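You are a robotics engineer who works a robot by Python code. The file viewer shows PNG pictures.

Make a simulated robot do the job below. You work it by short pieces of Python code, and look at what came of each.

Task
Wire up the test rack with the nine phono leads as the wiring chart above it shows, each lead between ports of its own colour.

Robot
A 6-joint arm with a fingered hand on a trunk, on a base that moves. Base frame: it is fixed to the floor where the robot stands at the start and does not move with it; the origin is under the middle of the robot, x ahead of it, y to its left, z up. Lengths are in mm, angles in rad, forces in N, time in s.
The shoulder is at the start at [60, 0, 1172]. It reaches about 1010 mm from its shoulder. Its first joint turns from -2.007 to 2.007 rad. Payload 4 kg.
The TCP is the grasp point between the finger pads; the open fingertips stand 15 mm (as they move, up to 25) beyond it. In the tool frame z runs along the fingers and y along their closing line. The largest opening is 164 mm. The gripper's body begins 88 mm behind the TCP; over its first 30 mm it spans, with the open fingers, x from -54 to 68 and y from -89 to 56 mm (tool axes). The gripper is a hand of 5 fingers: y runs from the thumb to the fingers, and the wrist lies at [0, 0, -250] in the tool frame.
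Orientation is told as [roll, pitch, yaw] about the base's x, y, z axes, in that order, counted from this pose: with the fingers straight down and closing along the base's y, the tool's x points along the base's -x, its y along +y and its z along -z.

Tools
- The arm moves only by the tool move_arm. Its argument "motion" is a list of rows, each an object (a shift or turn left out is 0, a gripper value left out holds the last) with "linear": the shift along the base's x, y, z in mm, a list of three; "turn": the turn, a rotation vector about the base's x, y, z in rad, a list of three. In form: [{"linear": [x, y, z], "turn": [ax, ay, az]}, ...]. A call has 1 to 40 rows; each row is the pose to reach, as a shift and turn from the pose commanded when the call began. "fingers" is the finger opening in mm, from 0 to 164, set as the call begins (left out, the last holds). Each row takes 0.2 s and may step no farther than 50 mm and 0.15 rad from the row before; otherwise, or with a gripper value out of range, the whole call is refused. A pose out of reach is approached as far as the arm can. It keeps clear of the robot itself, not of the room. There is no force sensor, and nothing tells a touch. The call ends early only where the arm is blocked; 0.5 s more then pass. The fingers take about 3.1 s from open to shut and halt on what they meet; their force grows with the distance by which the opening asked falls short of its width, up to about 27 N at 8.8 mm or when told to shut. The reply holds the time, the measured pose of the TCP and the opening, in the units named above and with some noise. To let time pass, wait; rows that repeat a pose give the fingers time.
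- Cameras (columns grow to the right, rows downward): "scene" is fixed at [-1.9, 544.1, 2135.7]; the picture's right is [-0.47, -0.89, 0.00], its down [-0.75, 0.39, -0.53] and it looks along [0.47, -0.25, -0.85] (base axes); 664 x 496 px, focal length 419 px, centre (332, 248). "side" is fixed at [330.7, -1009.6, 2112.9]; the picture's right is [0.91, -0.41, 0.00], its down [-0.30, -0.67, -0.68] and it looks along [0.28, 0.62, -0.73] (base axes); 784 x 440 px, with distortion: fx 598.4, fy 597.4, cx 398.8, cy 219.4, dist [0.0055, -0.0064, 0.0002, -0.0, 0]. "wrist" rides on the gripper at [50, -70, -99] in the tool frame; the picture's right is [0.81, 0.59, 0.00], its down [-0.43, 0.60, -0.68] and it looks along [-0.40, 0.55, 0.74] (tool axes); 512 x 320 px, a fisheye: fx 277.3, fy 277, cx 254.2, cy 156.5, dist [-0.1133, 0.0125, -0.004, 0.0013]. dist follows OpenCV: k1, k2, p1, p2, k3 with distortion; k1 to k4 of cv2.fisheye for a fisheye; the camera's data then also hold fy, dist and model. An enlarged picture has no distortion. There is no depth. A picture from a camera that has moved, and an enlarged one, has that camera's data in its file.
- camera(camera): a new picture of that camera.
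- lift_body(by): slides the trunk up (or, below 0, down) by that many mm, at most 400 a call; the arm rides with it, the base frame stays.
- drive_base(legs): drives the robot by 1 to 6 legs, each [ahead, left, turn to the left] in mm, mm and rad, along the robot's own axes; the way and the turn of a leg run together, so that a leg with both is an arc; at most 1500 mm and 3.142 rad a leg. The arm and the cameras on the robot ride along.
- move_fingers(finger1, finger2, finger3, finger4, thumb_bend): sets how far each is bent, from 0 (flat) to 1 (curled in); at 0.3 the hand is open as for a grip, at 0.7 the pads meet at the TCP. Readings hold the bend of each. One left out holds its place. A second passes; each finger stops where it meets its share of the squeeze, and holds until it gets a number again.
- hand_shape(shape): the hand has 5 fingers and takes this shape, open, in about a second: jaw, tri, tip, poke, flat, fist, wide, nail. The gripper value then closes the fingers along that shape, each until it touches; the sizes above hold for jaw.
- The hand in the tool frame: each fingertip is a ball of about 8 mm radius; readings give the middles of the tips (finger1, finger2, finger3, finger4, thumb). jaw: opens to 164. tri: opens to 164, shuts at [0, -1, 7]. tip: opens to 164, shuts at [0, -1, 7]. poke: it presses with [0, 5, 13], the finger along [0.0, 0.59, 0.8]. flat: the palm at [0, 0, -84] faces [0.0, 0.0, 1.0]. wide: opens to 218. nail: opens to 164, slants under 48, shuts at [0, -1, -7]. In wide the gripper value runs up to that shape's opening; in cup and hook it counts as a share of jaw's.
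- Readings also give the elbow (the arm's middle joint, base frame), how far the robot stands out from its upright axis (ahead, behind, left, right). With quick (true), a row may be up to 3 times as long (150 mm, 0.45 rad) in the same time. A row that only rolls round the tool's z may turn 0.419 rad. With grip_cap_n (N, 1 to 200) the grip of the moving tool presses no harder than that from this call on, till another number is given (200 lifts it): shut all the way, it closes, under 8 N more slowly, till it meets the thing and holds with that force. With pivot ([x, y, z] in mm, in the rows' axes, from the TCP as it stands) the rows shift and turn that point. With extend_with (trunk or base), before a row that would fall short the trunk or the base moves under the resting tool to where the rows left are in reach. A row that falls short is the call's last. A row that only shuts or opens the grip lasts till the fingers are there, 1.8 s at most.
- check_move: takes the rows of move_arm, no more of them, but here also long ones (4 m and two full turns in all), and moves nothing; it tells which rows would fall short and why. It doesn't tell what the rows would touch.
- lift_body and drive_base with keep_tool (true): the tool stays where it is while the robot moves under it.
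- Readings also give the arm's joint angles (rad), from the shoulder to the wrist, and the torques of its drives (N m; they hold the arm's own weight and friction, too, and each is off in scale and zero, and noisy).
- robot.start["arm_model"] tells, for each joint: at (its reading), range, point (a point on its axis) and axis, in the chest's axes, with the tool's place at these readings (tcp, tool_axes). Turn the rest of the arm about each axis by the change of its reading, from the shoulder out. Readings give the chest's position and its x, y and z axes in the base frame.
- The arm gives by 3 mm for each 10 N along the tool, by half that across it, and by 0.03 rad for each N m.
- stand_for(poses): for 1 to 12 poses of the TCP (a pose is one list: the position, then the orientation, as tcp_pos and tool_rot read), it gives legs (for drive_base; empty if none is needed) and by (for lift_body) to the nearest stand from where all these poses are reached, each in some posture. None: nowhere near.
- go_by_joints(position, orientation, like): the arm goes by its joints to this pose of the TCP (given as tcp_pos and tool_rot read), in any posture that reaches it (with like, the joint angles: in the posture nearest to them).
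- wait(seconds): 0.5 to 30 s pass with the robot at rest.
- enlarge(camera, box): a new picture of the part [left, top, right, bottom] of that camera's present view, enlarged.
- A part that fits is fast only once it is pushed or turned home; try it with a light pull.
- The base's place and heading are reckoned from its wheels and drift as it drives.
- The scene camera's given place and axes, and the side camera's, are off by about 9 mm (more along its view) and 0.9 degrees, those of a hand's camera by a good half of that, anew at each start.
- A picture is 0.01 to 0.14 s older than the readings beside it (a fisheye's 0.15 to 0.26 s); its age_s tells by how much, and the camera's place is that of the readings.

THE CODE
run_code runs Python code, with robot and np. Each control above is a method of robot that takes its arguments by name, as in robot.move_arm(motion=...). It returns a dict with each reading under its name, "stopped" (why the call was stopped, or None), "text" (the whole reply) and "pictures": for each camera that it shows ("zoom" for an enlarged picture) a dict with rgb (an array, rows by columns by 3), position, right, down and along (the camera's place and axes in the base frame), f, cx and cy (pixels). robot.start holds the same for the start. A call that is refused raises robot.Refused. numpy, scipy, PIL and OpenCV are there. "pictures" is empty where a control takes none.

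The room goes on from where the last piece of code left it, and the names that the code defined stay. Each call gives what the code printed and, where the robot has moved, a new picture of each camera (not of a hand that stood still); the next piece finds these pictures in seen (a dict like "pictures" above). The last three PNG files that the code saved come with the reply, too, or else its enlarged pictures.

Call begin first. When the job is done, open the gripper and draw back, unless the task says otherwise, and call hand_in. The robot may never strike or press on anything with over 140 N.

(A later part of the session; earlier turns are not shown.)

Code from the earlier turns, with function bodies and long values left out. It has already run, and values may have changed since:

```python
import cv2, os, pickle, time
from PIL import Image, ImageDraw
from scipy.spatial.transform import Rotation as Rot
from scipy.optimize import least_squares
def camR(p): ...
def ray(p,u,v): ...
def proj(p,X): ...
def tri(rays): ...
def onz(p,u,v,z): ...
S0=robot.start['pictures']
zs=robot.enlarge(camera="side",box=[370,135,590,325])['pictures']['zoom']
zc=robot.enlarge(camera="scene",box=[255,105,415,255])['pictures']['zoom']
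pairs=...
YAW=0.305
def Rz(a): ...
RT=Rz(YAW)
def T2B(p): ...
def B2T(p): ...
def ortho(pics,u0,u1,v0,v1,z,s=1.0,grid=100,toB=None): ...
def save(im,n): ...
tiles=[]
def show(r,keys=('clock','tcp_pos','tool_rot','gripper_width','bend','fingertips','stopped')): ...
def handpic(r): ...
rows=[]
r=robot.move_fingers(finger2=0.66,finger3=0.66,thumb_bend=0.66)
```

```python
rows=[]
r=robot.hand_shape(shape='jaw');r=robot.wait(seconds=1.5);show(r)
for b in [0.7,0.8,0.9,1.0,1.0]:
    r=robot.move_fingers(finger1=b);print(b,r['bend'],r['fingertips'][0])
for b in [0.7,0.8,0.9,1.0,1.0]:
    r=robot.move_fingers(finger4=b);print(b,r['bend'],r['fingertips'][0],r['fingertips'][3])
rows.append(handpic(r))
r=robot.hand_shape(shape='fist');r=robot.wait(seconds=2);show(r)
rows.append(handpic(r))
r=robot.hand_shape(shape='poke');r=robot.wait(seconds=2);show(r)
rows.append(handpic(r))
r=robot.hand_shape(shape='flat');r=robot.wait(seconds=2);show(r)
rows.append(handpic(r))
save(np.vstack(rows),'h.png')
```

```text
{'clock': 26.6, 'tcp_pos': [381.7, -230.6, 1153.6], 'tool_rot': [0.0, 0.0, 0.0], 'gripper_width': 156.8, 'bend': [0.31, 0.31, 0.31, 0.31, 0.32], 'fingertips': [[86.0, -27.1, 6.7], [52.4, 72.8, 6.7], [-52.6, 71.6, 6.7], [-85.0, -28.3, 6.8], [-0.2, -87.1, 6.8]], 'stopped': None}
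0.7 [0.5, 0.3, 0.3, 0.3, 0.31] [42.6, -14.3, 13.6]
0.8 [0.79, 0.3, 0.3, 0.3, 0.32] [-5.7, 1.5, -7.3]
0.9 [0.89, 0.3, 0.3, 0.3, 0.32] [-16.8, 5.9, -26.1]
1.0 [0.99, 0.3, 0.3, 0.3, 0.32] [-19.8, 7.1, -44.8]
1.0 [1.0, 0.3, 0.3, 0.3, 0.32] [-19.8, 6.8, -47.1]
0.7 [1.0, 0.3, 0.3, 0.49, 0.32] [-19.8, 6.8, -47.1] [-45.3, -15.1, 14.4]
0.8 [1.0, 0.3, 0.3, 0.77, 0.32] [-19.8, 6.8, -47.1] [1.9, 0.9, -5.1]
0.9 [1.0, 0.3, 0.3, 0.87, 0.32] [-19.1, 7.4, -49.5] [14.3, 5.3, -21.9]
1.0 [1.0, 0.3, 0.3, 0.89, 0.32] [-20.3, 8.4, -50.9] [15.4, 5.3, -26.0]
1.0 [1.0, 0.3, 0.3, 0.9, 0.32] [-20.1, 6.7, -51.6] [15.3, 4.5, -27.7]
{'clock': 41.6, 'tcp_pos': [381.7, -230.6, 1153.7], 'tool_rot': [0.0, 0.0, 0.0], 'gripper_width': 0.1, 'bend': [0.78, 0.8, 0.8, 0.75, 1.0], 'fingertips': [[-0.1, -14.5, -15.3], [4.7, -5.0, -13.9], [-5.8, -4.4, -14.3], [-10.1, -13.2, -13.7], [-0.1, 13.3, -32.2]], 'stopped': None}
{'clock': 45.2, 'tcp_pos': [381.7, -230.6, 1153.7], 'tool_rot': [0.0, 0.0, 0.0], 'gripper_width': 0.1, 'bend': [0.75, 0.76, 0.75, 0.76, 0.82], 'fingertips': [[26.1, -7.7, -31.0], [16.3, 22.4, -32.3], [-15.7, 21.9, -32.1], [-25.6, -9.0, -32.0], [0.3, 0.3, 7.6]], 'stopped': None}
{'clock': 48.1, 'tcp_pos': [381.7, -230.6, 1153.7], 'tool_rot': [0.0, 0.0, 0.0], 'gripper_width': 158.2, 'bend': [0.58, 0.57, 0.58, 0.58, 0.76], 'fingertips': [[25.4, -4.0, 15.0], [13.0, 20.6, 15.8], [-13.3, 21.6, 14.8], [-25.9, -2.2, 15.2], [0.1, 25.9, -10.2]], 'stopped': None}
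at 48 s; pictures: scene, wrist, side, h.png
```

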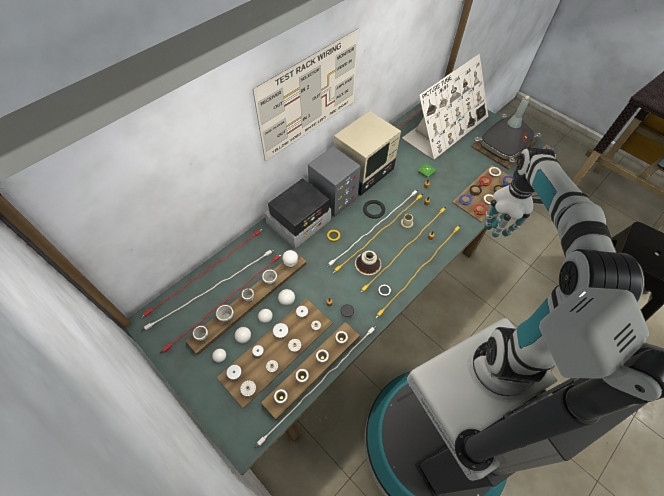

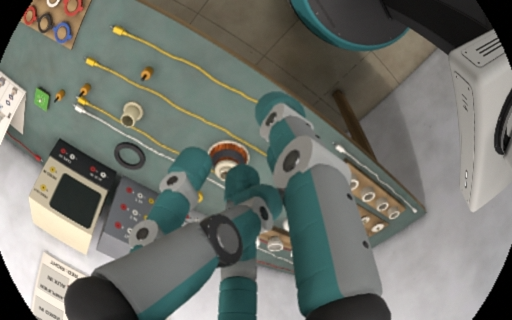

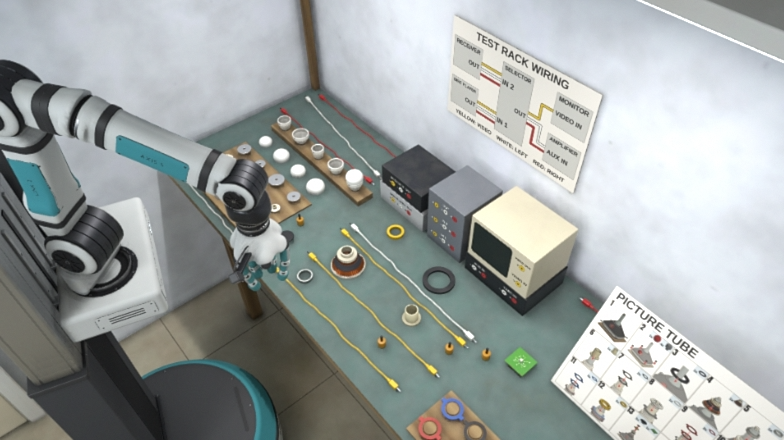

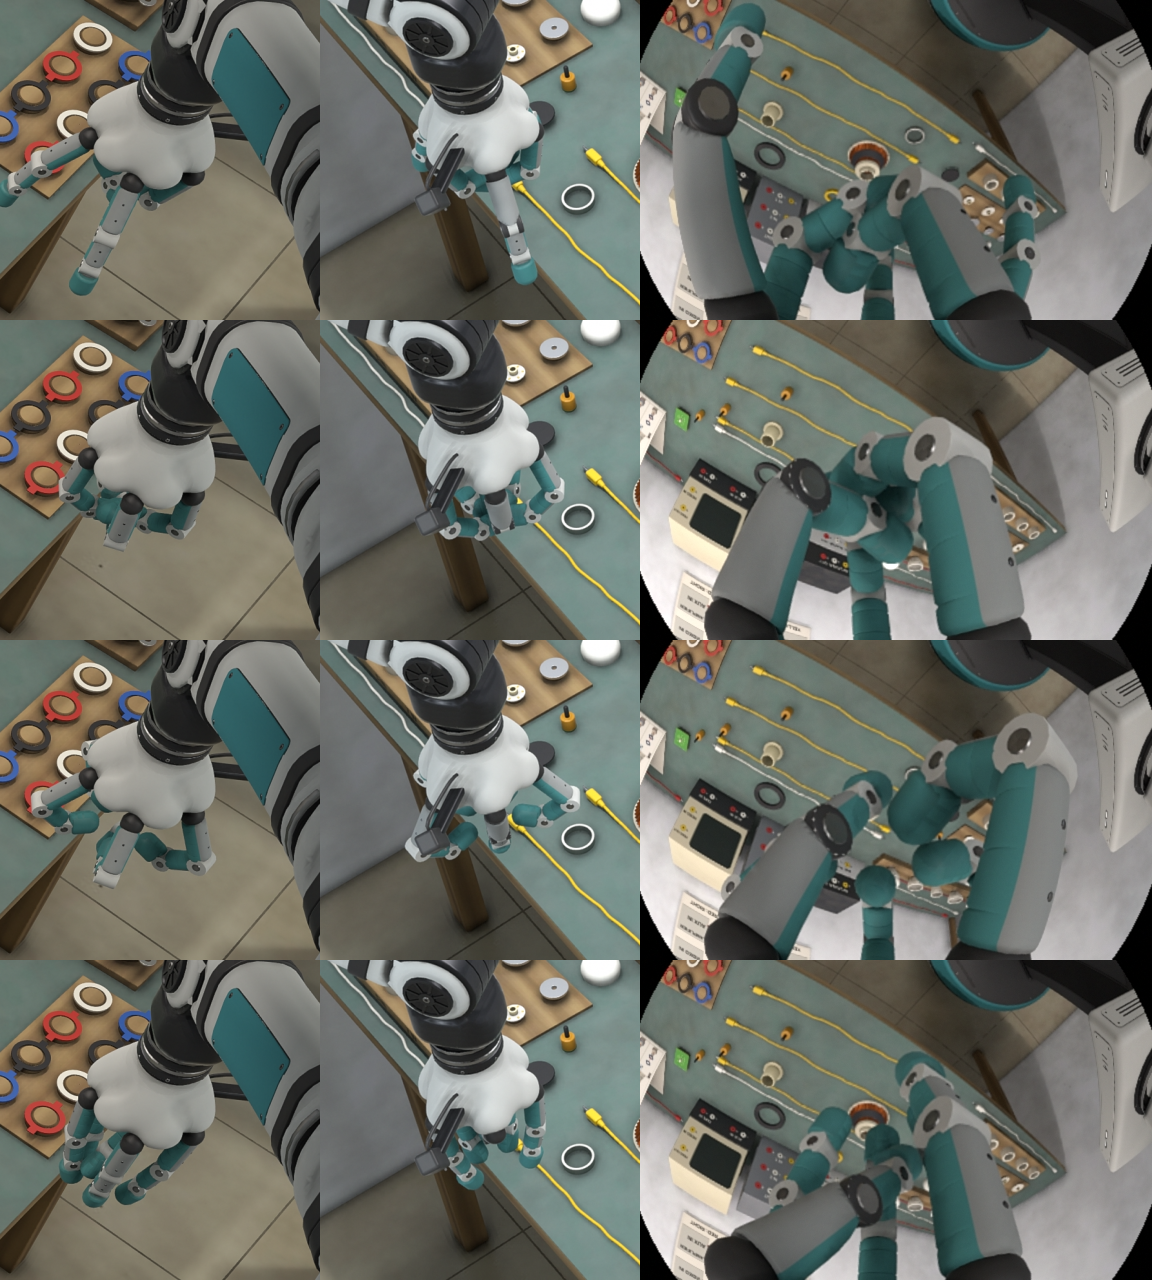

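```python
R0=np.diag([-1.,1,-1])
def rpy2R(a): return Rot.from_euler('xyz',a).as_matrix()@R0
def R2rpy(R): return Rot.from_matrix(R@R0.T).as_euler('xyz')
AM=robot.start['arm_model']
Q0=np.array(AM['at']);PT=np.array(AM['point']);AX=np.array(AM['axis']);RG=np.array(AM['range'])
TA=np.array(AM['tool_axes']).T
def fk(q,full=False):
    R=np.eye(3);t=np.zeros(3);pts=[]
    for i in range(7):
        pts.append(R@PT[i]+t)
        if i==2: continue
        Ri=Rot.from_rotvec(AX[i]/np.linalg.norm(AX[i])*(q[i]-Q0[i])).as_matrix()
        t=R@(PT[i]-Ri@PT[i])+t;R=R@Ri
    p=R@np.array(AM['tcp'])+t
    return (p,R@TA,pts) if full else (p,R@TA)
class St: pass
st=St()
def upd(r):
    st.r=r;st.p=np.array(r['tcp_pos']);st.R=rpy2R(r['tool_rot']);st.q=np.array(r['joint angles'])
    st.cp=np.array(r['chest position']);st.cR=np.array(r['chest axes']).T;st.tips=np.array(r['fingertips']);st.base=np.array(r['robot x, y, heading'])
    if r.get('stopped'): print('STOPPED:',r['stopped'])
    return r
IDX=[0,1,3,4,5,6]
def ik(p,R,q0,cp=None,cR=None):
    cp=st.cp if cp is None else cp; cR=st.cR if cR is None else cR
    pl=cR.T@(p-cp);Rl=cR.T@R
    def f(x):
        q=np.zeros(7);q[IDX]=x;a,b=fk(q)
        return np.r_[(a-pl)/200,Rot.from_matrix(b@Rl.T).as_rotvec()]
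    s=least_squares(f,np.array(q0)[IDX],method='lm')
    q=np.zeros(7);q[IDX]=s.x
    marg=np.minimum(q-RG[:,0],RG[:,1]-q)[IDX]
    return q,np.linalg.norm(s.fun),marg.min()
def interp(p0,Ra,p1,Rb,step,astep):
    rv=Rot.from_matrix(Rb@Ra.T).as_rotvec()
    n=max(1,int(np.ceil(max(np.linalg.norm(p1-p0)/step,np.linalg.norm(rv)/astep))))
    return [(p0+(p1-p0)*k/n,Rot.from_rotvec(rv*k/n).as_matrix()@Ra) for k in range(1,n+1)]
def run_path(path,**kw):
    for i in range(0,len(path),40):
        ch=path[i:i+40]
        rows=[{"linear":[float(x) for x in p-st.cmdp],"turn":[float(x) for x in Rot.from_matrix(R@st.cmdR.T).as_rotvec()]} for p,R in ch]
        r=upd(robot.move_arm(motion=rows,**kw))
        st.cmdp,st.cmdR=ch[-1]
        e=np.linalg.norm(st.p-st.cmdp);ea=np.linalg.norm(Rot.from_matrix(st.R@st.cmdR.T).as_rotvec())
        if r['stopped'] or e>8 or ea>0.06:
            print('off by',e,ea,r['text'][:400]); st.cmdp,st.cmdR=st.p.copy(),st.R.copy(); raise RuntimeError('move fell short')
    return r
def mkpath(wps,step=30,astep=0.1):
    path=[];p,R=st.cmdp,st.cmdR
    for p1,R1 in wps:
        R1=R if R1 is None else R1; p1=np.array(p1,float)
        path+=interp(p,R,p1,R1,step,astep);p,R=p1,R1
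    return path
def check(path,q=None,verbose=False,**kw):
    q=st.q if q is None else q;worst=9;we=0;mj=0
    for p,R in path:
        q2,e,m=ik(p,R,q,**kw);mj=max(mj,np.abs(q2-q).max());q=q2;worst=min(worst,m);we=max(we,e)
        if verbose: print(q,round(e,3),round(m,2))
    return q,we,worst,mj
def go(wps,step=30,astep=0.1,force=False,**kw):
    path=mkpath(wps,step,astep)
    q,e,m,mj=check(path)
    if (e>0.01 or m<0.0 or mj>0.6) and not force: raise RuntimeError(f'path bad q={q} e={e:.3f} margin={m:.2f} jump={mj:.2f}')
    return run_path(path,**kw)
def sync(): st.cmdp,st.cmdR=st.p.copy(),st.R.copy()
r=upd(robot.hand_shape(shape='jaw'));r=upd(robot.wait(seconds=2));sync()
print(fk(st.q)[0]+st.cp,st.p)
print({k:v for k,v in r.items() if k not in('pictures','text')})
go([(T2B([470,-100,1000]),Rz(YAW)@R0)])
go([(T2B([470,-40,850]),None)])
p=robot.camera(camera='wrist')['pictures']['wrist']
c=proj(p,T2B([462,-25,748]))[0];print(c)
z=robot.enlarge(camera='wrist',box=[int(c[0]-64),int(c[1]-40),int(c[0]+64),int(c[1]+40)])['pictures']['zoom']
print({a:b for a,b in z.items() if a!='rgb'})
```

```text
[ 381.36 -231.67 1155.34] [ 381.7 -230.6 1153.7]
{'stopped': None, 'clock': 51.0, 'tcp_pos': [381.7, -230.6, 1153.7], 'tool_rot': [0.0, 0.0, 0.0], 'gripper_width': 163.3, 'shape': 'jaw', 'bend': [0.3, 0.29, 0.3, 0.3, 0.3], 'fingertips': [[85.2, -28.2, 7.2], [52.2, 72.2, 9.1], [-52.8, 72.2, 7.1], [-85.1, -27.8, 7.5], [-0.2, -90.2, 5.9]], 'joint angles': [0.623, -0.087, 0.0, 2.058, 0.0, 1.169, -2.194], 'joint torques': [0.0, -10.42, 0.55, -10.02, -0.02, -0.02, 0.03], 'elbow': [68.9, -4.4, 1526.4], 'trunk travel left (down, up)': [-700.0, 290.0], 'robot x, y, heading': [1.5, 0.1, 0.005], 'stands out': [478.0, 308.0, 308.0, 329.0], 'chest position': [0.3, -0.3, 1171.7], 'chest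 axes': [[1.0, 0.0, -0.0005], [0.0, 1.0, -0.0003], [0.0005, 0.0003, 1.0]]}
[273.74  73.73]
{'position': array([433.8,  20.1, 948.7]), 'right': array([-0.95,  0.32,  0.01]), 'down': array([0.24, 0.7 , 0.68]), 'along': array([ 0.21,  0.64, -0.74]), 'f': 971.2, 'cx': 176.4, 'cy': 583.5, 'age_s': 0.172}
at 56 s; pictures: scene, wrist, side, 091_zoom.png
```

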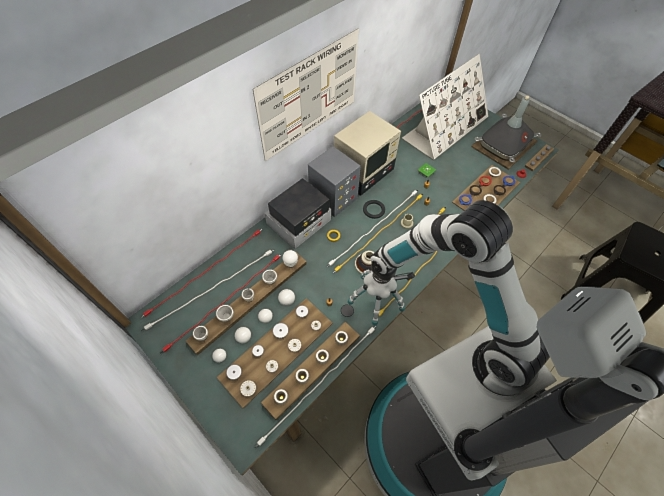

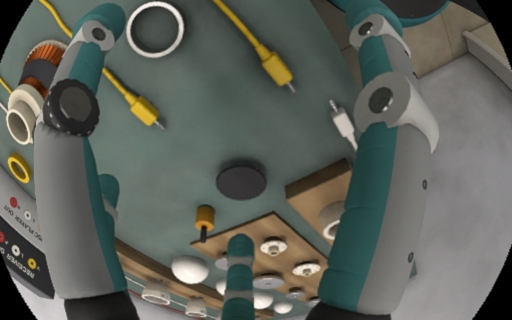

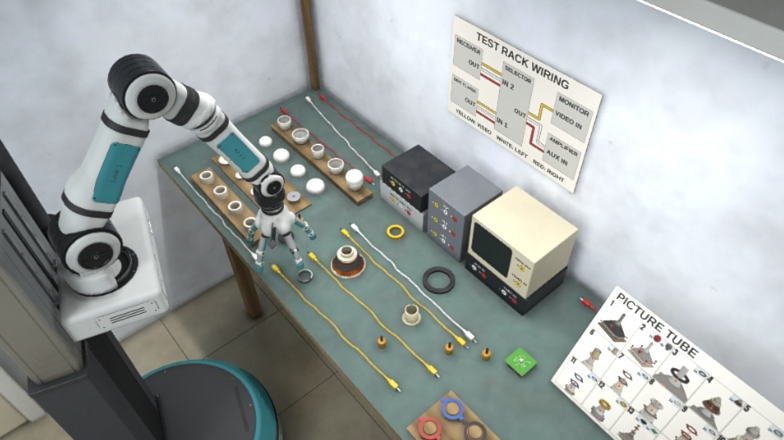

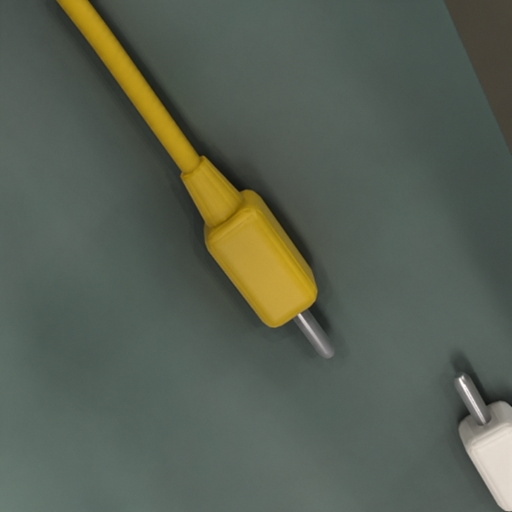

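```python
go([(T2B([470,-100,1100]),None)])
P=np.array([520,-330,1150.])
d=P-S0['side']['position'];d/=np.linalg.norm(d)
zt=np.array([0,0,-1.]);zt-=d*(zt@d);zt/=np.linalg.norm(zt)
for sg in (1,-1):
    xt=d*sg;R=np.array([xt,np.cross(zt,xt),zt]).T
    print(sg,check(mkpath([(P,R)])))
xt=d*-1;Rp=np.array([xt,np.cross(zt,xt),zt]).T
print(st.q)
```

```text
1 (array([ 0.26,  0.39,  0.  ,  1.75, -1.01,  1.25,  0.48]), np.float64(2.069176791246233e-15), np.float64(0.16046735090162034), np.float64(0.11529583946730049))
-1 (array([ 0.26,  0.39,  0.  ,  1.75, -1.01,  1.25, -2.66]), np.float64(1.5458825255274994e-15), np.float64(0.07562623103981037), np.float64(0.08846255201892128))
[-0.1   0.04  0.    2.06  0.    1.04 -1.77]
at 58 s; pictures: scene, wrist, side
```

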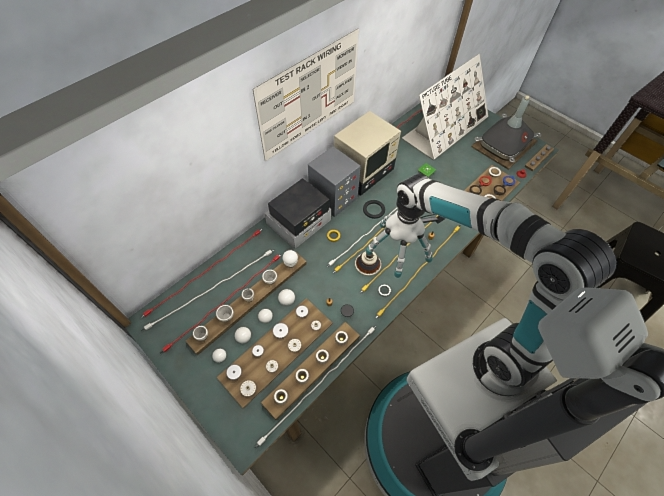

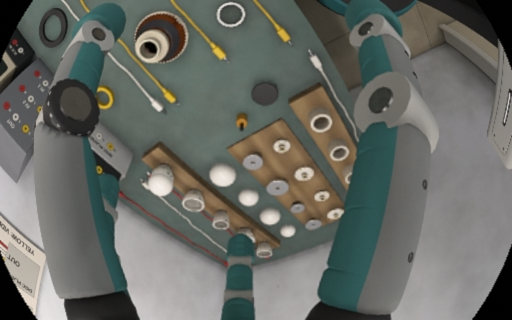

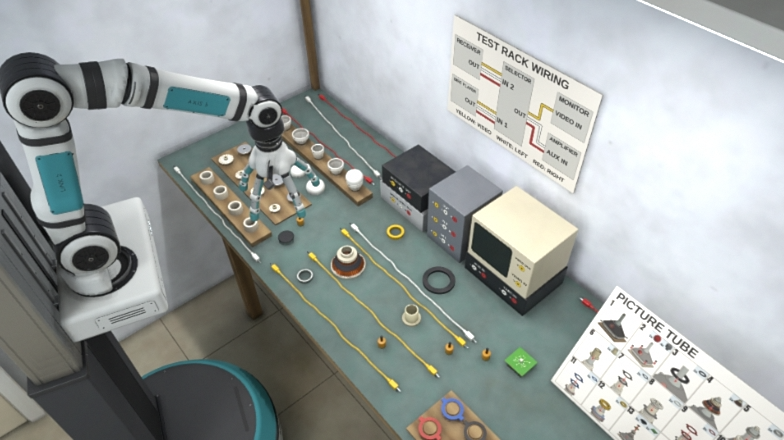

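```python
go([(P,Rp)])
def mf(n=1,**kw):
    for i in range(n): r=upd(robot.move_fingers(**kw))
    return r
def settle(**kw):
    last=None
    for i in range(6):
        r=mf(**kw) if i==0 else upd(robot.wait(seconds=0.6))
        b=np.array(r['bend'])
        if last is not None and np.abs(b-last).max()<0.011: break
        last=b
    return r
def profile():
    c=proj(S0['side'],st.p+st.R@[0,0,-45])[0]
    p=robot.enlarge(camera='side',box=[int(c[0]-65),int(c[1]-55),int(c[0]+65),int(c[1]+55)])['pictures']['zoom']
    # resample to tool y-z plane, 2.5px/mm
    s=2.5;Y,Z=np.meshgrid(np.arange(-95,95,1/s),np.arange(-130,30,1/s))
    X=st.p+np.stack([0*Y.ravel(),Y.ravel(),Z.ravel()],1)@st.R.T
    uv=proj(p,X).astype(np.float32)
    im=cv2.remap(np.ascontiguousarray(p['rgb']),uv[:,0].reshape(Y.shape),uv[:,1].reshape(Y.shape),cv2.INTER_CUBIC)
    for y in range(-80,90,20): cv2.line(im,(int((y+95)*s),0),(int((y+95)*s),6),(255,255,0),1)
    for y in range(-80,90,20):
        for z in range(-120,30,20): cv2.circle(im,(int((y+95)*s),int((z+130)*s)),1 if (y or z) else 3,(255,0,0),-1)
    w=robot.camera(camera='wrist')['pictures']['wrist']['rgb']
    return np.hstack([im,cv2.resize(w,(640,400))])
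rows=[]
settle(thumb_bend=1.0);show(st.r)
settle(finger2=1.0);show(st.r)
settle(finger3=1.0);show(st.r)
rows.append(profile())
settle(finger1=0.66,finger4=0.66);show(st.r)
rows.append(profile())
save(np.vstack(rows),'h.png')
```

```text
{'clock': 64.3, 'tcp_pos': [519.3, -332.7, 1151.6], 'tool_rot': [-0.004, 0.935, 1.299], 'gripper_width': 95.3, 'bend': [0.3, 0.3, 0.3, 0.3, 0.99], 'fingertips': [[85.2, -28.2, 7.2], [52.8, 73.1, 7.0], [-52.8, 72.2, 7.1], [-85.1, -27.8, 7.5], [-0.3, 27.9, -35.6]], 'stopped': None}
{'clock': 68.0, 'tcp_pos': [519.3, -332.7, 1151.6], 'tool_rot': [-0.004, 0.935, 1.299], 'gripper_width': 98.4, 'bend': [0.3, 0.87, 0.3, 0.3, 1.0], 'fingertips': [[85.2, -28.2, 7.2], [-6.7, -11.1, -22.6], [-52.8, 72.2, 7.1], [-85.1, -27.8, 7.5], [1.1, 28.8, -42.2]], 'stopped': None}
{'clock': 71.1, 'tcp_pos': [519.3, -332.7, 1151.6], 'tool_rot': [-0.004, 0.935, 1.299], 'gripper_width': 99.9, 'bend': [0.3, 0.89, 0.8, 0.3, 1.0], 'fingertips': [[85.2, -28.2, 7.2], [-6.8, -10.6, -27.9], [1.1, -4.2, -12.2], [-85.1, -27.8, 7.5], [-0.1, 28.8, -45.3]], 'stopped': None}
{'clock': 74.1, 'tcp_pos': [519.3, -332.7, 1151.6], 'tool_rot': [-0.004, 0.935, 1.299], 'gripper_width': 50.1, 'bend': [0.66, 0.9, 0.81, 0.66, 1.0], 'fingertips': [[14.5, -5.2, 6.6], [-6.3, -11.1, -29.8], [0.0, -5.5, -13.2], [-14.3, -4.6, 7.4], [0.1, 30.4, -45.7]], 'stopped': None}
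at 74 s; pictures: scene, wrist, side, h.png
```

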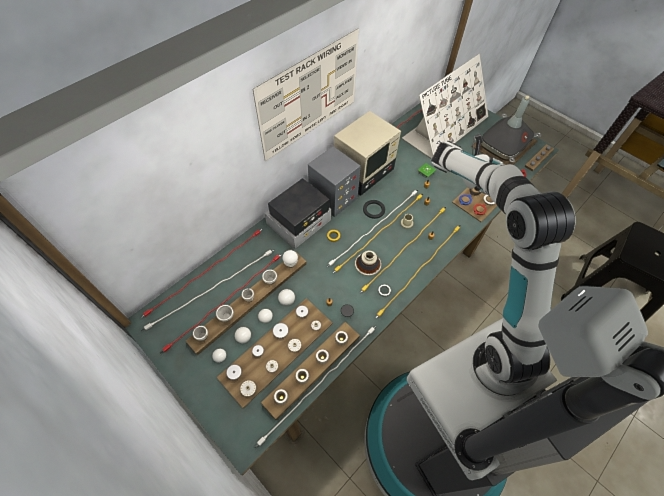

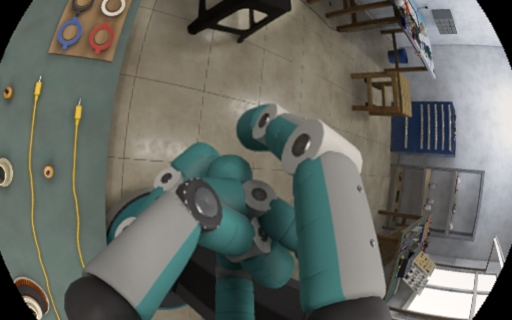

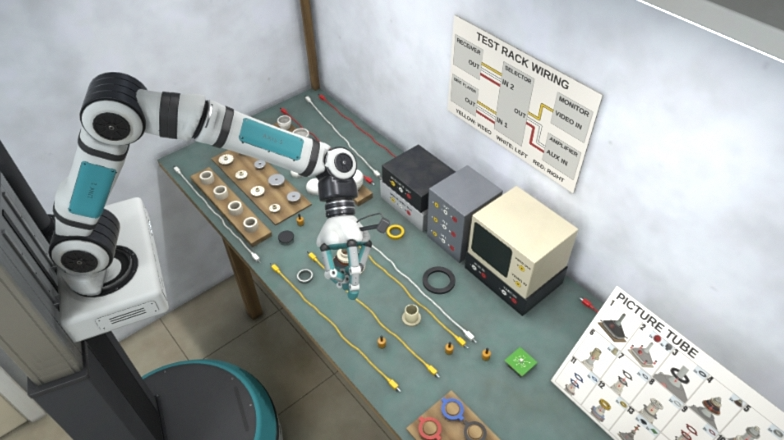

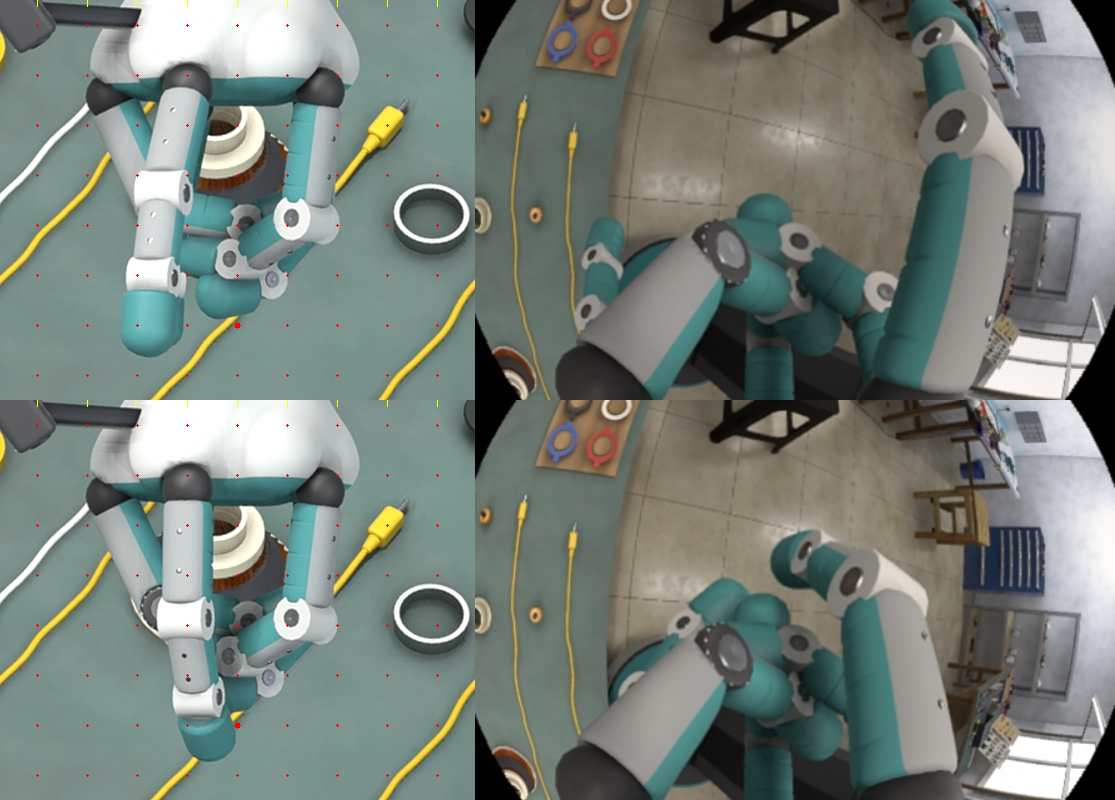

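```python
TILT=np.radians(40)
PIN=np.array([0,-4.8,7.0])   # pinch point in tool frame
def gripR(az,tilt=None,roll=0):
    # az: heading of the plug's pin in the bench frame (0 = into the panel)
    a=TILT if tilt is None else tilt
    d=np.array([np.cos(az+YAW),np.sin(az+YAW),0]);up=np.array([0,0,1.])
    z=d*np.sin(a)-up*np.cos(a);y=-(d*np.cos(a)+up*np.sin(a))
    return Rot.from_rotvec(d*roll).as_matrix()@np.array([np.cross(y,z),y,z]).T
def tcp_for(pinch,R): return np.array(pinch)-R@PIN
def allik(p,R,cp,cR):
    sols=[]
    pl=cR.T@(p-R@[0,0,250]-cp); q1=-np.arctan2(pl[1],pl[0]-60)
    for q5,q6 in [(0,0.8),(1.5,0.8),(-1.5,0.8),(0,-0.8),(1.5,-0.8),(-1.5,-0.8)]:
        q,e,m=ik(p,R,[q1,0.8,0,1.2,q5,q6,0],cp,cR)
        q[4]=(q[4]+np.pi)%(2*np.pi)-np.pi;q[6]=(q[6]+np.pi)%(2*np.pi)-np.pi
        m=np.minimum(q-RG[:,0],RG[:,1]-q)[IDX].min()
        if e<1e-3 and not any(np.abs(q-s[0]).max()<0.05 for s in sols): sols.append((q,m))
    return sols
for h in (1172,1000,850):
  for dv in (-400,-200,0,200,400):
    cp=T2B([40,-200+dv,h]);cR=RT
    R=gripR(0);p=tcp_for(T2B([860,-200,779]),R)
    print(h,dv,[(q[IDX],round(float(m),2)) for q,m in allik(p,R,cp,cR)])
```

```text
1172 -400 [(array([-0.59,  1.49,  0.66, -0.8 ,  0.53, -1.94]), 0.62), (array([-0.59,  1.49,  0.66,  2.34, -0.53,  1.21]), 0.52)]
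1172 -200 [(array([-0.33,  1.2 ,  1.27, -1.57,  0.21, -1.32]), 1.21), (array([-0.33,  1.2 ,  1.27,  1.57, -0.21,  1.82]), 1.18)]
1172 0 [(array([-0.  ,  1.13,  1.43,  0.  , -0.11,  3.14]), -0.14), (array([-0.  ,  1.13,  1.43, -3.14,  0.11, -0.  ]), -0.27)]
1172 200 [(array([0.33, 1.2 , 1.27, 1.57, 0.21, 1.31]), 1.21), (array([ 0.33,  1.2 ,  1.27, -1.57, -0.21, -1.83]), 1.18)]
1172 400 [(array([0.59, 1.49, 0.66, 0.8 , 0.52, 1.93]), 0.63), (array([ 0.59,  1.49,  0.66, -2.34, -0.52, -1.21]), 0.52)]
1000 -400 [(array([-0.59,  1.88, -0.5 , -0.4 ,  1.18, -2.51]), -0.53), (array([-0.59,  1.12,  0.91,  2.47, -0.61,  1.06]), 0.4), (array([-0.59,  1.12,  0.91, -0.68,  0.61, -2.08]), 0.8)]
1000 -200 [(array([-0.33,  0.85,  1.42, -0.82,  0.29, -2.09]), 0.91), (array([-0.33,  0.85,  1.42,  2.32, -0.29,  1.05]), 0.54)]
1000 0 [(array([-0.  ,  0.77,  1.57, -0.01,  0.1 , -3.14]), -0.13), (array([-0.  ,  0.77,  1.57,  3.14, -0.1 ,  0.01]), -0.27)]
1000 200 [(array([0.33, 0.85, 1.42, 0.82, 0.28, 2.09]), 0.91), (array([ 0.33,  0.85,  1.42, -2.32, -0.28, -1.05]), 0.54)]
1000 400 [(array([ 0.59,  1.88, -0.5 ,  0.4 ,  1.19,  2.51]), -0.53), (array([0.59, 1.12, 0.91, 0.68, 0.61, 2.08]), 0.8), (array([ 0.59,  1.12,  0.91, -2.47, -0.61, -1.06]), 0.4)]
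850 -400 [(array([-0.59,  1.62, -0.41, -0.38,  1.34, -2.57]), -0.45), (array([-0.59,  0.96,  0.83,  2.63, -0.82,  0.85]), 0.24), (array([-0.59,  0.96,  0.83, -0.52,  0.82, -2.29]), 0.6)]
850 -200 [(array([-0.33,  0.64,  1.37, -0.44,  0.5 , -2.49]), 0.51), (array([-0.33,  0.64,  1.37,  2.7 , -0.5 ,  0.65]), 0.16)]
850 0 [(array([-0.  ,  0.55,  1.52, -0.  ,  0.38, -3.14]), -0.14), (array([-0.  ,  0.55,  1.52,  3.14, -0.38,  0.  ]), -0.28)]
850 200 [(array([0.33, 0.64, 1.37, 0.44, 0.5 , 2.49]), 0.51), (array([ 0.33,  0.64,  1.37, -2.7 , -0.5 , -0.65]), 0.16)]
850 400 [(array([ 0.59,  1.63, -0.42,  0.38,  1.34,  2.57]), -0.45), (array([0.59, 0.96, 0.83, 0.52, 0.82, 2.29]), 0.6), (array([ 0.59,  0.96,  0.83, -2.63, -0.82, -0.85]), 0.24)]
at 74 s; pictures: none, as the robot has not moved
```

```python
def jpath(q1,n=None,q0=None):
    q0=st.q.copy() if q0 is None else q0
    # model offset so that path starts at commanded pose
    N=200;ps=[]
    for k in range(N+1):
        p,R=fk(q0+(q1-q0)*k/N);ps.append((st.cR@p+st.cp,st.cR@R))
    return ps
def thin(ps,p0,R0_,step=35,astep=0.1):
    out=[];lp,lR=p0,R0_
    for i,(p,R) in enumerate(ps):
        if i==len(ps)-1 or np.linalg.norm(ps[i+1][0]-lp)>step or np.linalg.norm(Rot.from_matrix(ps[i+1][1]@lR.T).as_rotvec())>astep:
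            out.append((p,R));lp,lR=p,R
    return out
def drive_to(u,v,head=YAW,**kw):
    x,y,h=st.base; tgt=T2B([u,v,0])[:2]
    d=Rz(-h)[:2,:2]@(tgt-[x,y])
    legs=[]
    if np.linalg.norm(d)>3: legs.append([float(d[0]),float(d[1]),0])
    if abs(head-h)>0.02: legs.append([0,0,float(head-h)])
    r=upd(robot.drive_base(legs=legs,**kw));sync();print('base',B2T([*st.base[:2],0]),st.base[2]);return r
settle(finger1=0.55,finger4=0.55)
drive_to(60,120)
R=gripR(0);p=tcp_for(T2B([720,-190,960]),R)
print(st.q,allik(p,R,st.cp,st.cR))
```

```text
base [ 61.46 120.3    0.  ] 0.307
[ 0.26  0.38  0.    1.76 -1.02  1.25 -2.66] [(array([0.63, 0.63, 0.  , 1.8 , 1.3 , 0.41, 1.36]), np.float64(0.7630295239165772)), (array([ 0.63,  0.63,  0.  ,  1.8 , -1.84, -0.41, -1.78]), np.float64(0.7634202105770569))]
at 78 s; pictures: scene, wrist, side
```

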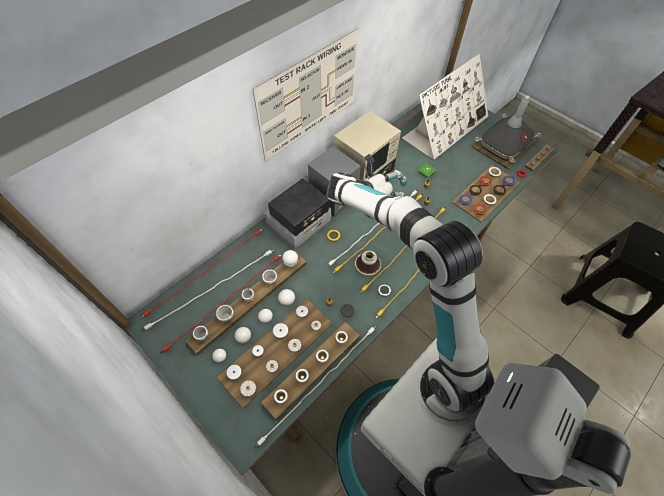

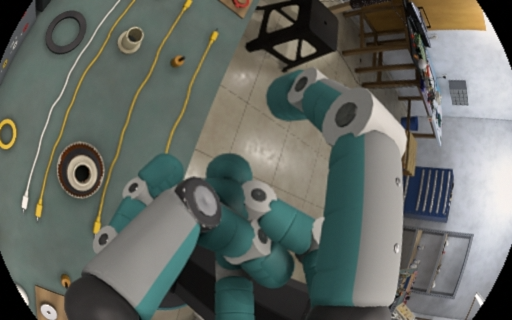

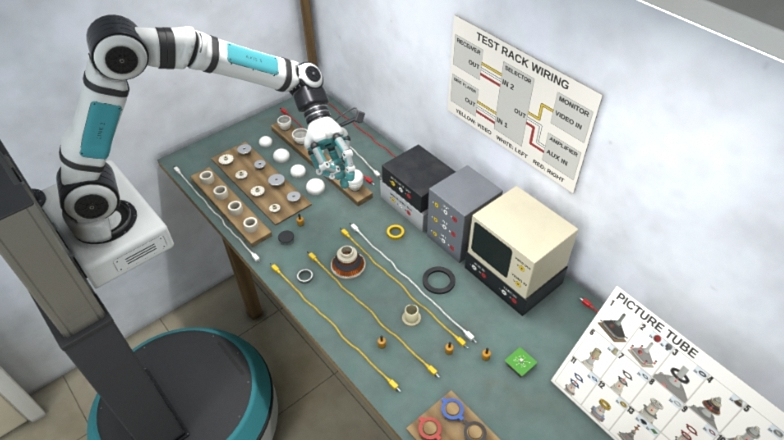

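```python
def plan_j(p,R,seed=None):
    qa,_,_=ik(st.cmdp,st.cmdR,st.q)
    if seed is None:
        sols=[s for s in allik(p,R,st.cp,st.cR) if s[1]>0.05]
        qb=min(sols,key=lambda s:np.abs(s[0]-qa).sum())[0]
    else:
        qb,e,m=ik(p,R,seed); assert e<1e-3 and m>0.03,(qb,e,m)
    ps=jpath(qb,q0=qa);ps[-1]=(np.array(p,float),R)
    return thin(ps,st.cmdp,st.cmdR),qb
def goj(p,R,seed=None,zmin=None):
    path,qb=plan_j(p,R,seed)
    zs_=min(a[2] for a,b in path)
    zmin=min(st.cmdp[2],p[2])-25 if zmin is None else zmin
    assert zs_>zmin,(zs_,zmin)
    r=run_path(path)
    if np.abs(st.q-qb).max()>0.15: print('posture differs',st.q,qb)
    return r
path,qb=plan_j(p,R)
print(qb);print(B2T([a for a,b in path]))
goj(p,R)
print(st.q,B2T(st.p),st.p-st.cmdp,Rot.from_matrix(st.R@st.cmdR.T).as_rotvec()*1000)
```

```text
[ 0.63  0.63  0.    1.8  -1.84 -0.41 -1.78]
[[ 599.27 -224.69 1140.77]
 [ 618.45 -239.03 1130.57]
 [ 638.42 -251.58 1119.41]
 [ 657.35 -261.   1107.84]
 [ 674.89 -267.24 1095.71]
 [ 690.66 -270.3  1082.91]
 [ 704.32 -270.23 1069.41]
 [ 715.51 -267.15 1055.25]
 [ 723.93 -261.21 1040.56]
 [ 729.3  -252.63 1025.51]
 [ 731.35 -242.51 1011.45]
 [ 730.43 -230.55  997.56]
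 [ 726.86 -218.09  985.11]
 [ 720.66 -204.5   973.28]
 [ 711.82 -190.    962.28]]
[ 0.63  0.63  0.    1.8  -1.85 -0.41 -1.78] [ 712.37 -190.51  962.5 ] [ 0.67 -0.32  0.22] [2.52 1.98 0.21]
at 82 s; pictures: scene, wrist, side
```

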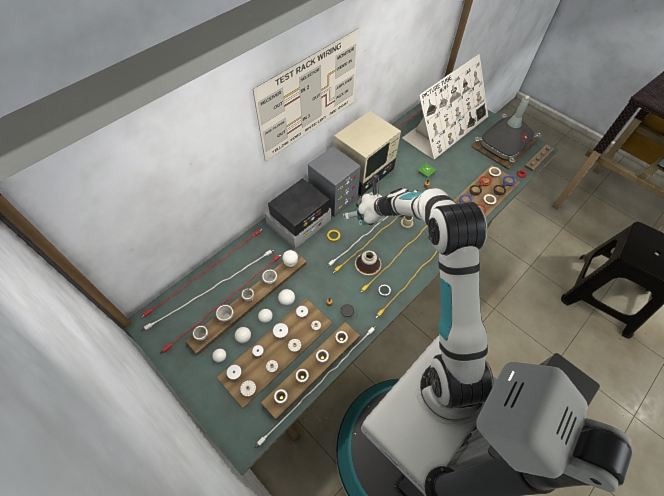

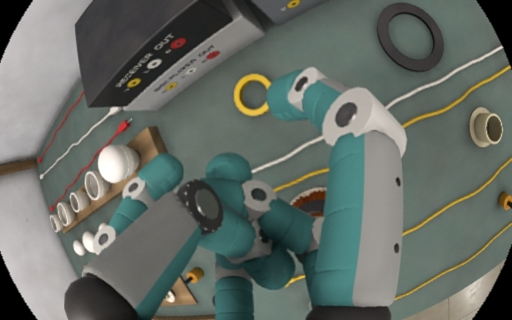

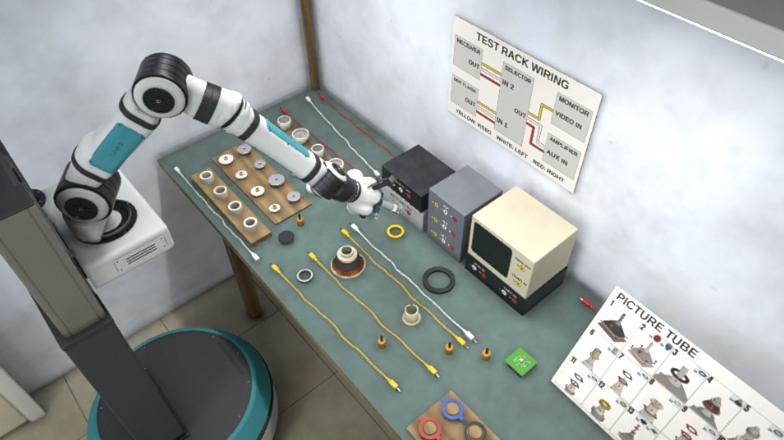

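```python
PORT0={k:B2T(tri([ray(zs,*a),ray(zc,*b)])[0]) for k,(a,b) in pairs.items() if k[:3] in('rec','dis','out','in1','in2','aux','vin','vou','tap')}
R=gripR(0.1,np.radians(75));p=tcp_for(T2B([800,-230,860]),R)
goj(p,R)
def zoom(cam,X,half,pic=None):
    pic=pic or (S0[cam] if cam!='wrist' else wpic())
    c=proj(pic,X)[0];H,W=pic['rgb'].shape[:2]
    hx,hy=(half,half) if np.isscalar(half) else half
    x0=int(np.clip(c[0]-hx,0,W-2*hx));y0=int(np.clip(c[1]-hy,0,H-2*hy))
    return robot.enlarge(camera=cam,box=[x0,y0,x0+2*int(hx),y0+2*int(hy)])['pictures']['zoom']
def wpic(): return robot.camera(camera='wrist')['pictures']['wrist']
w=wpic();print(proj(w,T2B([PORT0['in2V'],PORT0['in1V']])))
z=zoom('wrist',T2B(PORT0['in2V']),40,w);print({a:b for a,b in z.items() if a!='rgb'},z['rgb'].shape)
print(st.R.T@(w['position']-st.p),st.R.T@camR(w))
```

```text
[[275.01  51.66]
 [313.55 100.55]]
{'position': array([776.2, -62. , 949.7]), 'right': array([ 0.18, -0.8 , -0.57]), 'down': array([-0.91,  0.08, -0.4 ]), 'along': array([ 0.36,  0.59, -0.72]), 'f': 1356.7, 'cx': 134.2, 'cy': 842.0, 'age_s': 0.183} (512, 512, 3)
[ 53.61 -68.6  -97.84] [[ 0.81 -0.43 -0.4 ]
 [ 0.59  0.6   0.55]
 [ 0.   -0.68  0.74]]
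at 85 s; pictures: scene, wrist, side, 124_zoom.png
```

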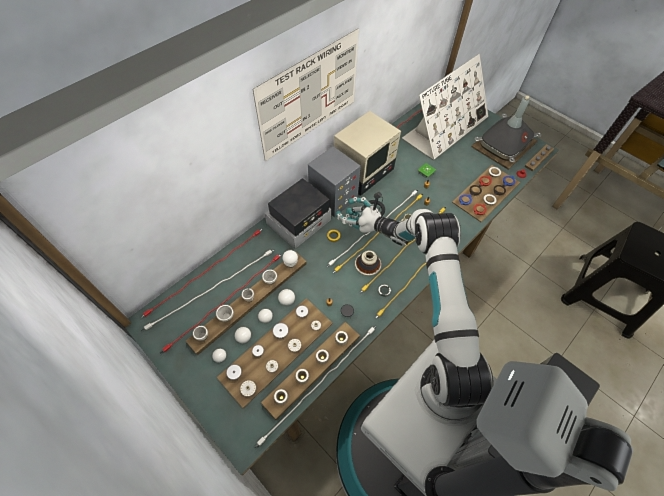

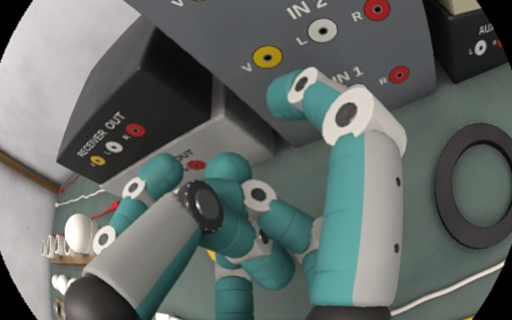

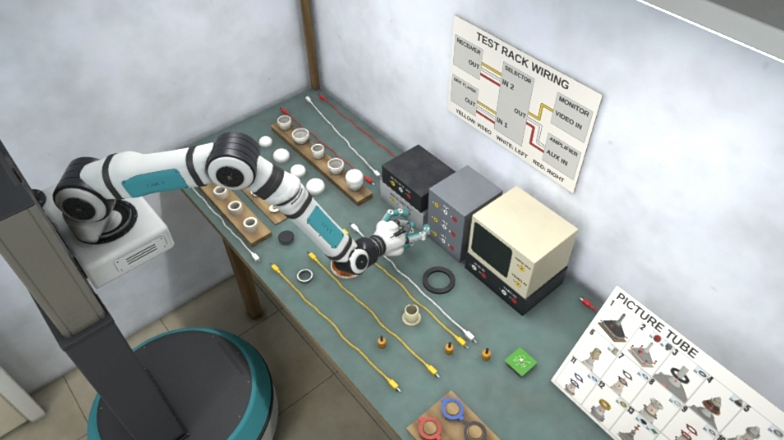

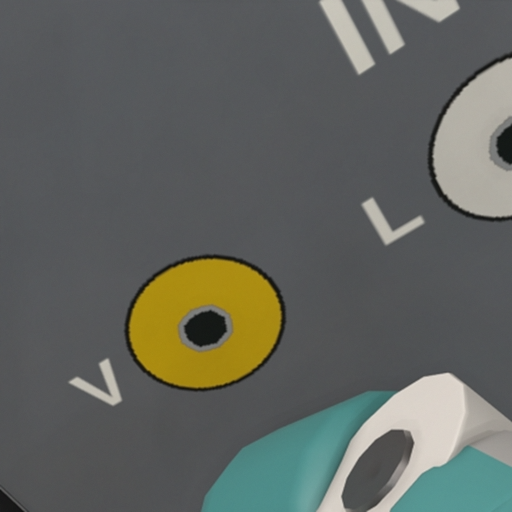

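```python
def rect_panel(p,c,half=22,s=8):
    n=int(2*half*s);g=(np.arange(n)-(n-1)/2)/s
    V,Z=np.meshgrid(c[1]-g,c[2]-g)
    X=T2B(np.stack([np.full(V.size,c[0]),V.ravel(),Z.ravel()],1))
    uv=proj(p,X).astype(np.float32)
    return cv2.remap(np.ascontiguousarray(p['rgb']),uv[:,0].reshape(V.shape),uv[:,1].reshape(V.shape),cv2.INTER_LINEAR),g
def find_port(p,c,half=22,s=8,scale=1.0):
    im,g=rect_panel(p,c,half,s);m=im.max(2).astype(np.float32)
    k=int(7.3*s*scale);yy,xx=np.mgrid[-k:k+1,-k:k+1];rr=np.hypot(xx,yy)/s/scale
    t=np.where(rr<2.2,0,1).astype(np.float32);mask=(rr<6.8).astype(np.float32)
    t0=(t-(t*mask).sum()/mask.sum())*mask;t0/=np.sqrt((t0**2).sum())
    num=cv2.filter2D(m,-1,t0);s1=cv2.filter2D(m,-1,mask);s2=cv2.filter2D(m*m,-1,mask)
    ncc=num/np.sqrt(np.maximum(s2-s1*s1/mask.sum(),mask.sum()*25))
    ncc[:k]=0;ncc[-k:]=0;ncc[:,:k]=0;ncc[:,-k:]=0
    iy,ix=np.unravel_index(ncc.argmax(),ncc.shape);sc=float(ncc.max())
    sub=m[iy-k:iy+k+1,ix-k:ix+k+1]
    if sub.shape!=rr.shape: return None,0,im
    lo=np.percentile(sub[rr<1.2],50);hi=np.percentile(sub[(rr>4)&(rr<6)],50)
    wgt=np.clip((lo+0.6*(hi-lo)-sub)/(0.4*(hi-lo)+1e-6),0,1)*(rr<3.6)
    if wgt.sum()<10: return None,0,im
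    fx=ix+(wgt*xx).sum()/wgt.sum();fy=iy+(wgt*yy).sum()/wgt.sum()
    cv2.circle(im,(int(round(fx)),int(round(fy))),2,(0,255,0),-1)
    n=im.shape[0]
    return np.array([c[0],c[1]-(fx-(n-1)/2)/s,c[2]-(fy-(n-1)/2)/s]),sc,im
OBS=[]
def collect(ports,tag,dbg=None,guess=None):
    guess=guess or PORT0
    r=upd(robot.wait(seconds=0.5));w=wpic();n=0
    for k in ports:
        X=T2B(guess[k]);uv=proj(w,X)[0];d=X-w['position'];dist=np.linalg.norm(d)
        if not(25<uv[0]<487 and 22<uv[1]<175) or d@w['along']/dist<0.6 or dist>330 or B2T(d)[0]/dist<0.3: continue
        z=zoom('wrist',X,int(np.clip(277*24/dist,30,70)),w)
        c,sc,im=find_port(z,guess[k])
        if c is not None and sc>0.8:
            dd=T2B(c)-z['position'];dc=camR(z).T@dd;dc/=np.linalg.norm(dc)
            OBS.append(dict(k=k,tag=tag,p=st.p.copy(),R=st.R.copy(),dc=dc,cpos=np.array(z['position']),cR=camR(z),sc=sc));n+=1
        if dbg is not None:
            im=cv2.resize(im,(120,120));cv2.putText(im,f'{k} {sc:.2f}',(2,12),0,0.4,(0,255,255),1);dbg.append(im)
    return n
def sheet(ims,nc=10):
    ims=list(ims)
    while len(ims)%nc: ims.append(np.zeros_like(ims[0]))
    return np.vstack([np.hstack(ims[i:i+nc]) for i in range(0,len(ims),nc)])
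settle(finger1=0.66,finger4=0.66)
dbg=[]
print(collect(PORT0,0,dbg))
views=[(0.1,75,0,[800,-150,860]),(0.1,70,0,[800,-90,860]),(0.3,80,0,[770,-230,880]),(-0.3,75,0,[800,-300,880]),(0,55,0,[825,-250,830]),(0,70,0.5,[800,-230,870]),(0,70,-0.5,[800,-230,870])]
for i,(az,tl,ro,pp) in enumerate(views):
    R=gripR(az,np.radians(tl),ro);p=tcp_for(T2B(pp),R)
    goj(p,R);print(i,collect(PORT0,i+1,dbg),st.q,st.cp)
save(sheet(dbg,12),'d.png')
```

```text
0
0 0 [ 0.61  1.14  0.    1.62 -0.83 -1.03 -2.85] [  22.   135.  1172.5]
1 0 [ 0.5   1.05  0.    1.75 -0.7  -0.96 -2.91] [  21.9  135.3 1172.5]
2 1 [ 0.81  1.25  0.    1.35 -1.25 -1.19 -2.62] [  22.8  134.4 1172.5]
3 2 [ 0.67  1.15  0.    1.51 -0.48 -0.87 -2.91] [  22.9  134.7 1172.5]
4 0 [ 0.65  1.17  0.    1.32 -1.22 -0.56 -2.39] [  23.1  134.8 1172.5]
5 1 [ 0.73  1.18  0.    1.41 -1.14 -0.97 -2.09] [  22.9  134.6 1172.5]
6 0 [ 0.62  1.1   0.    1.61 -0.56 -0.89  2.85] [  22.9  134.9 1172.5]
at 115 s; pictures: scene, wrist, side, d.png
```

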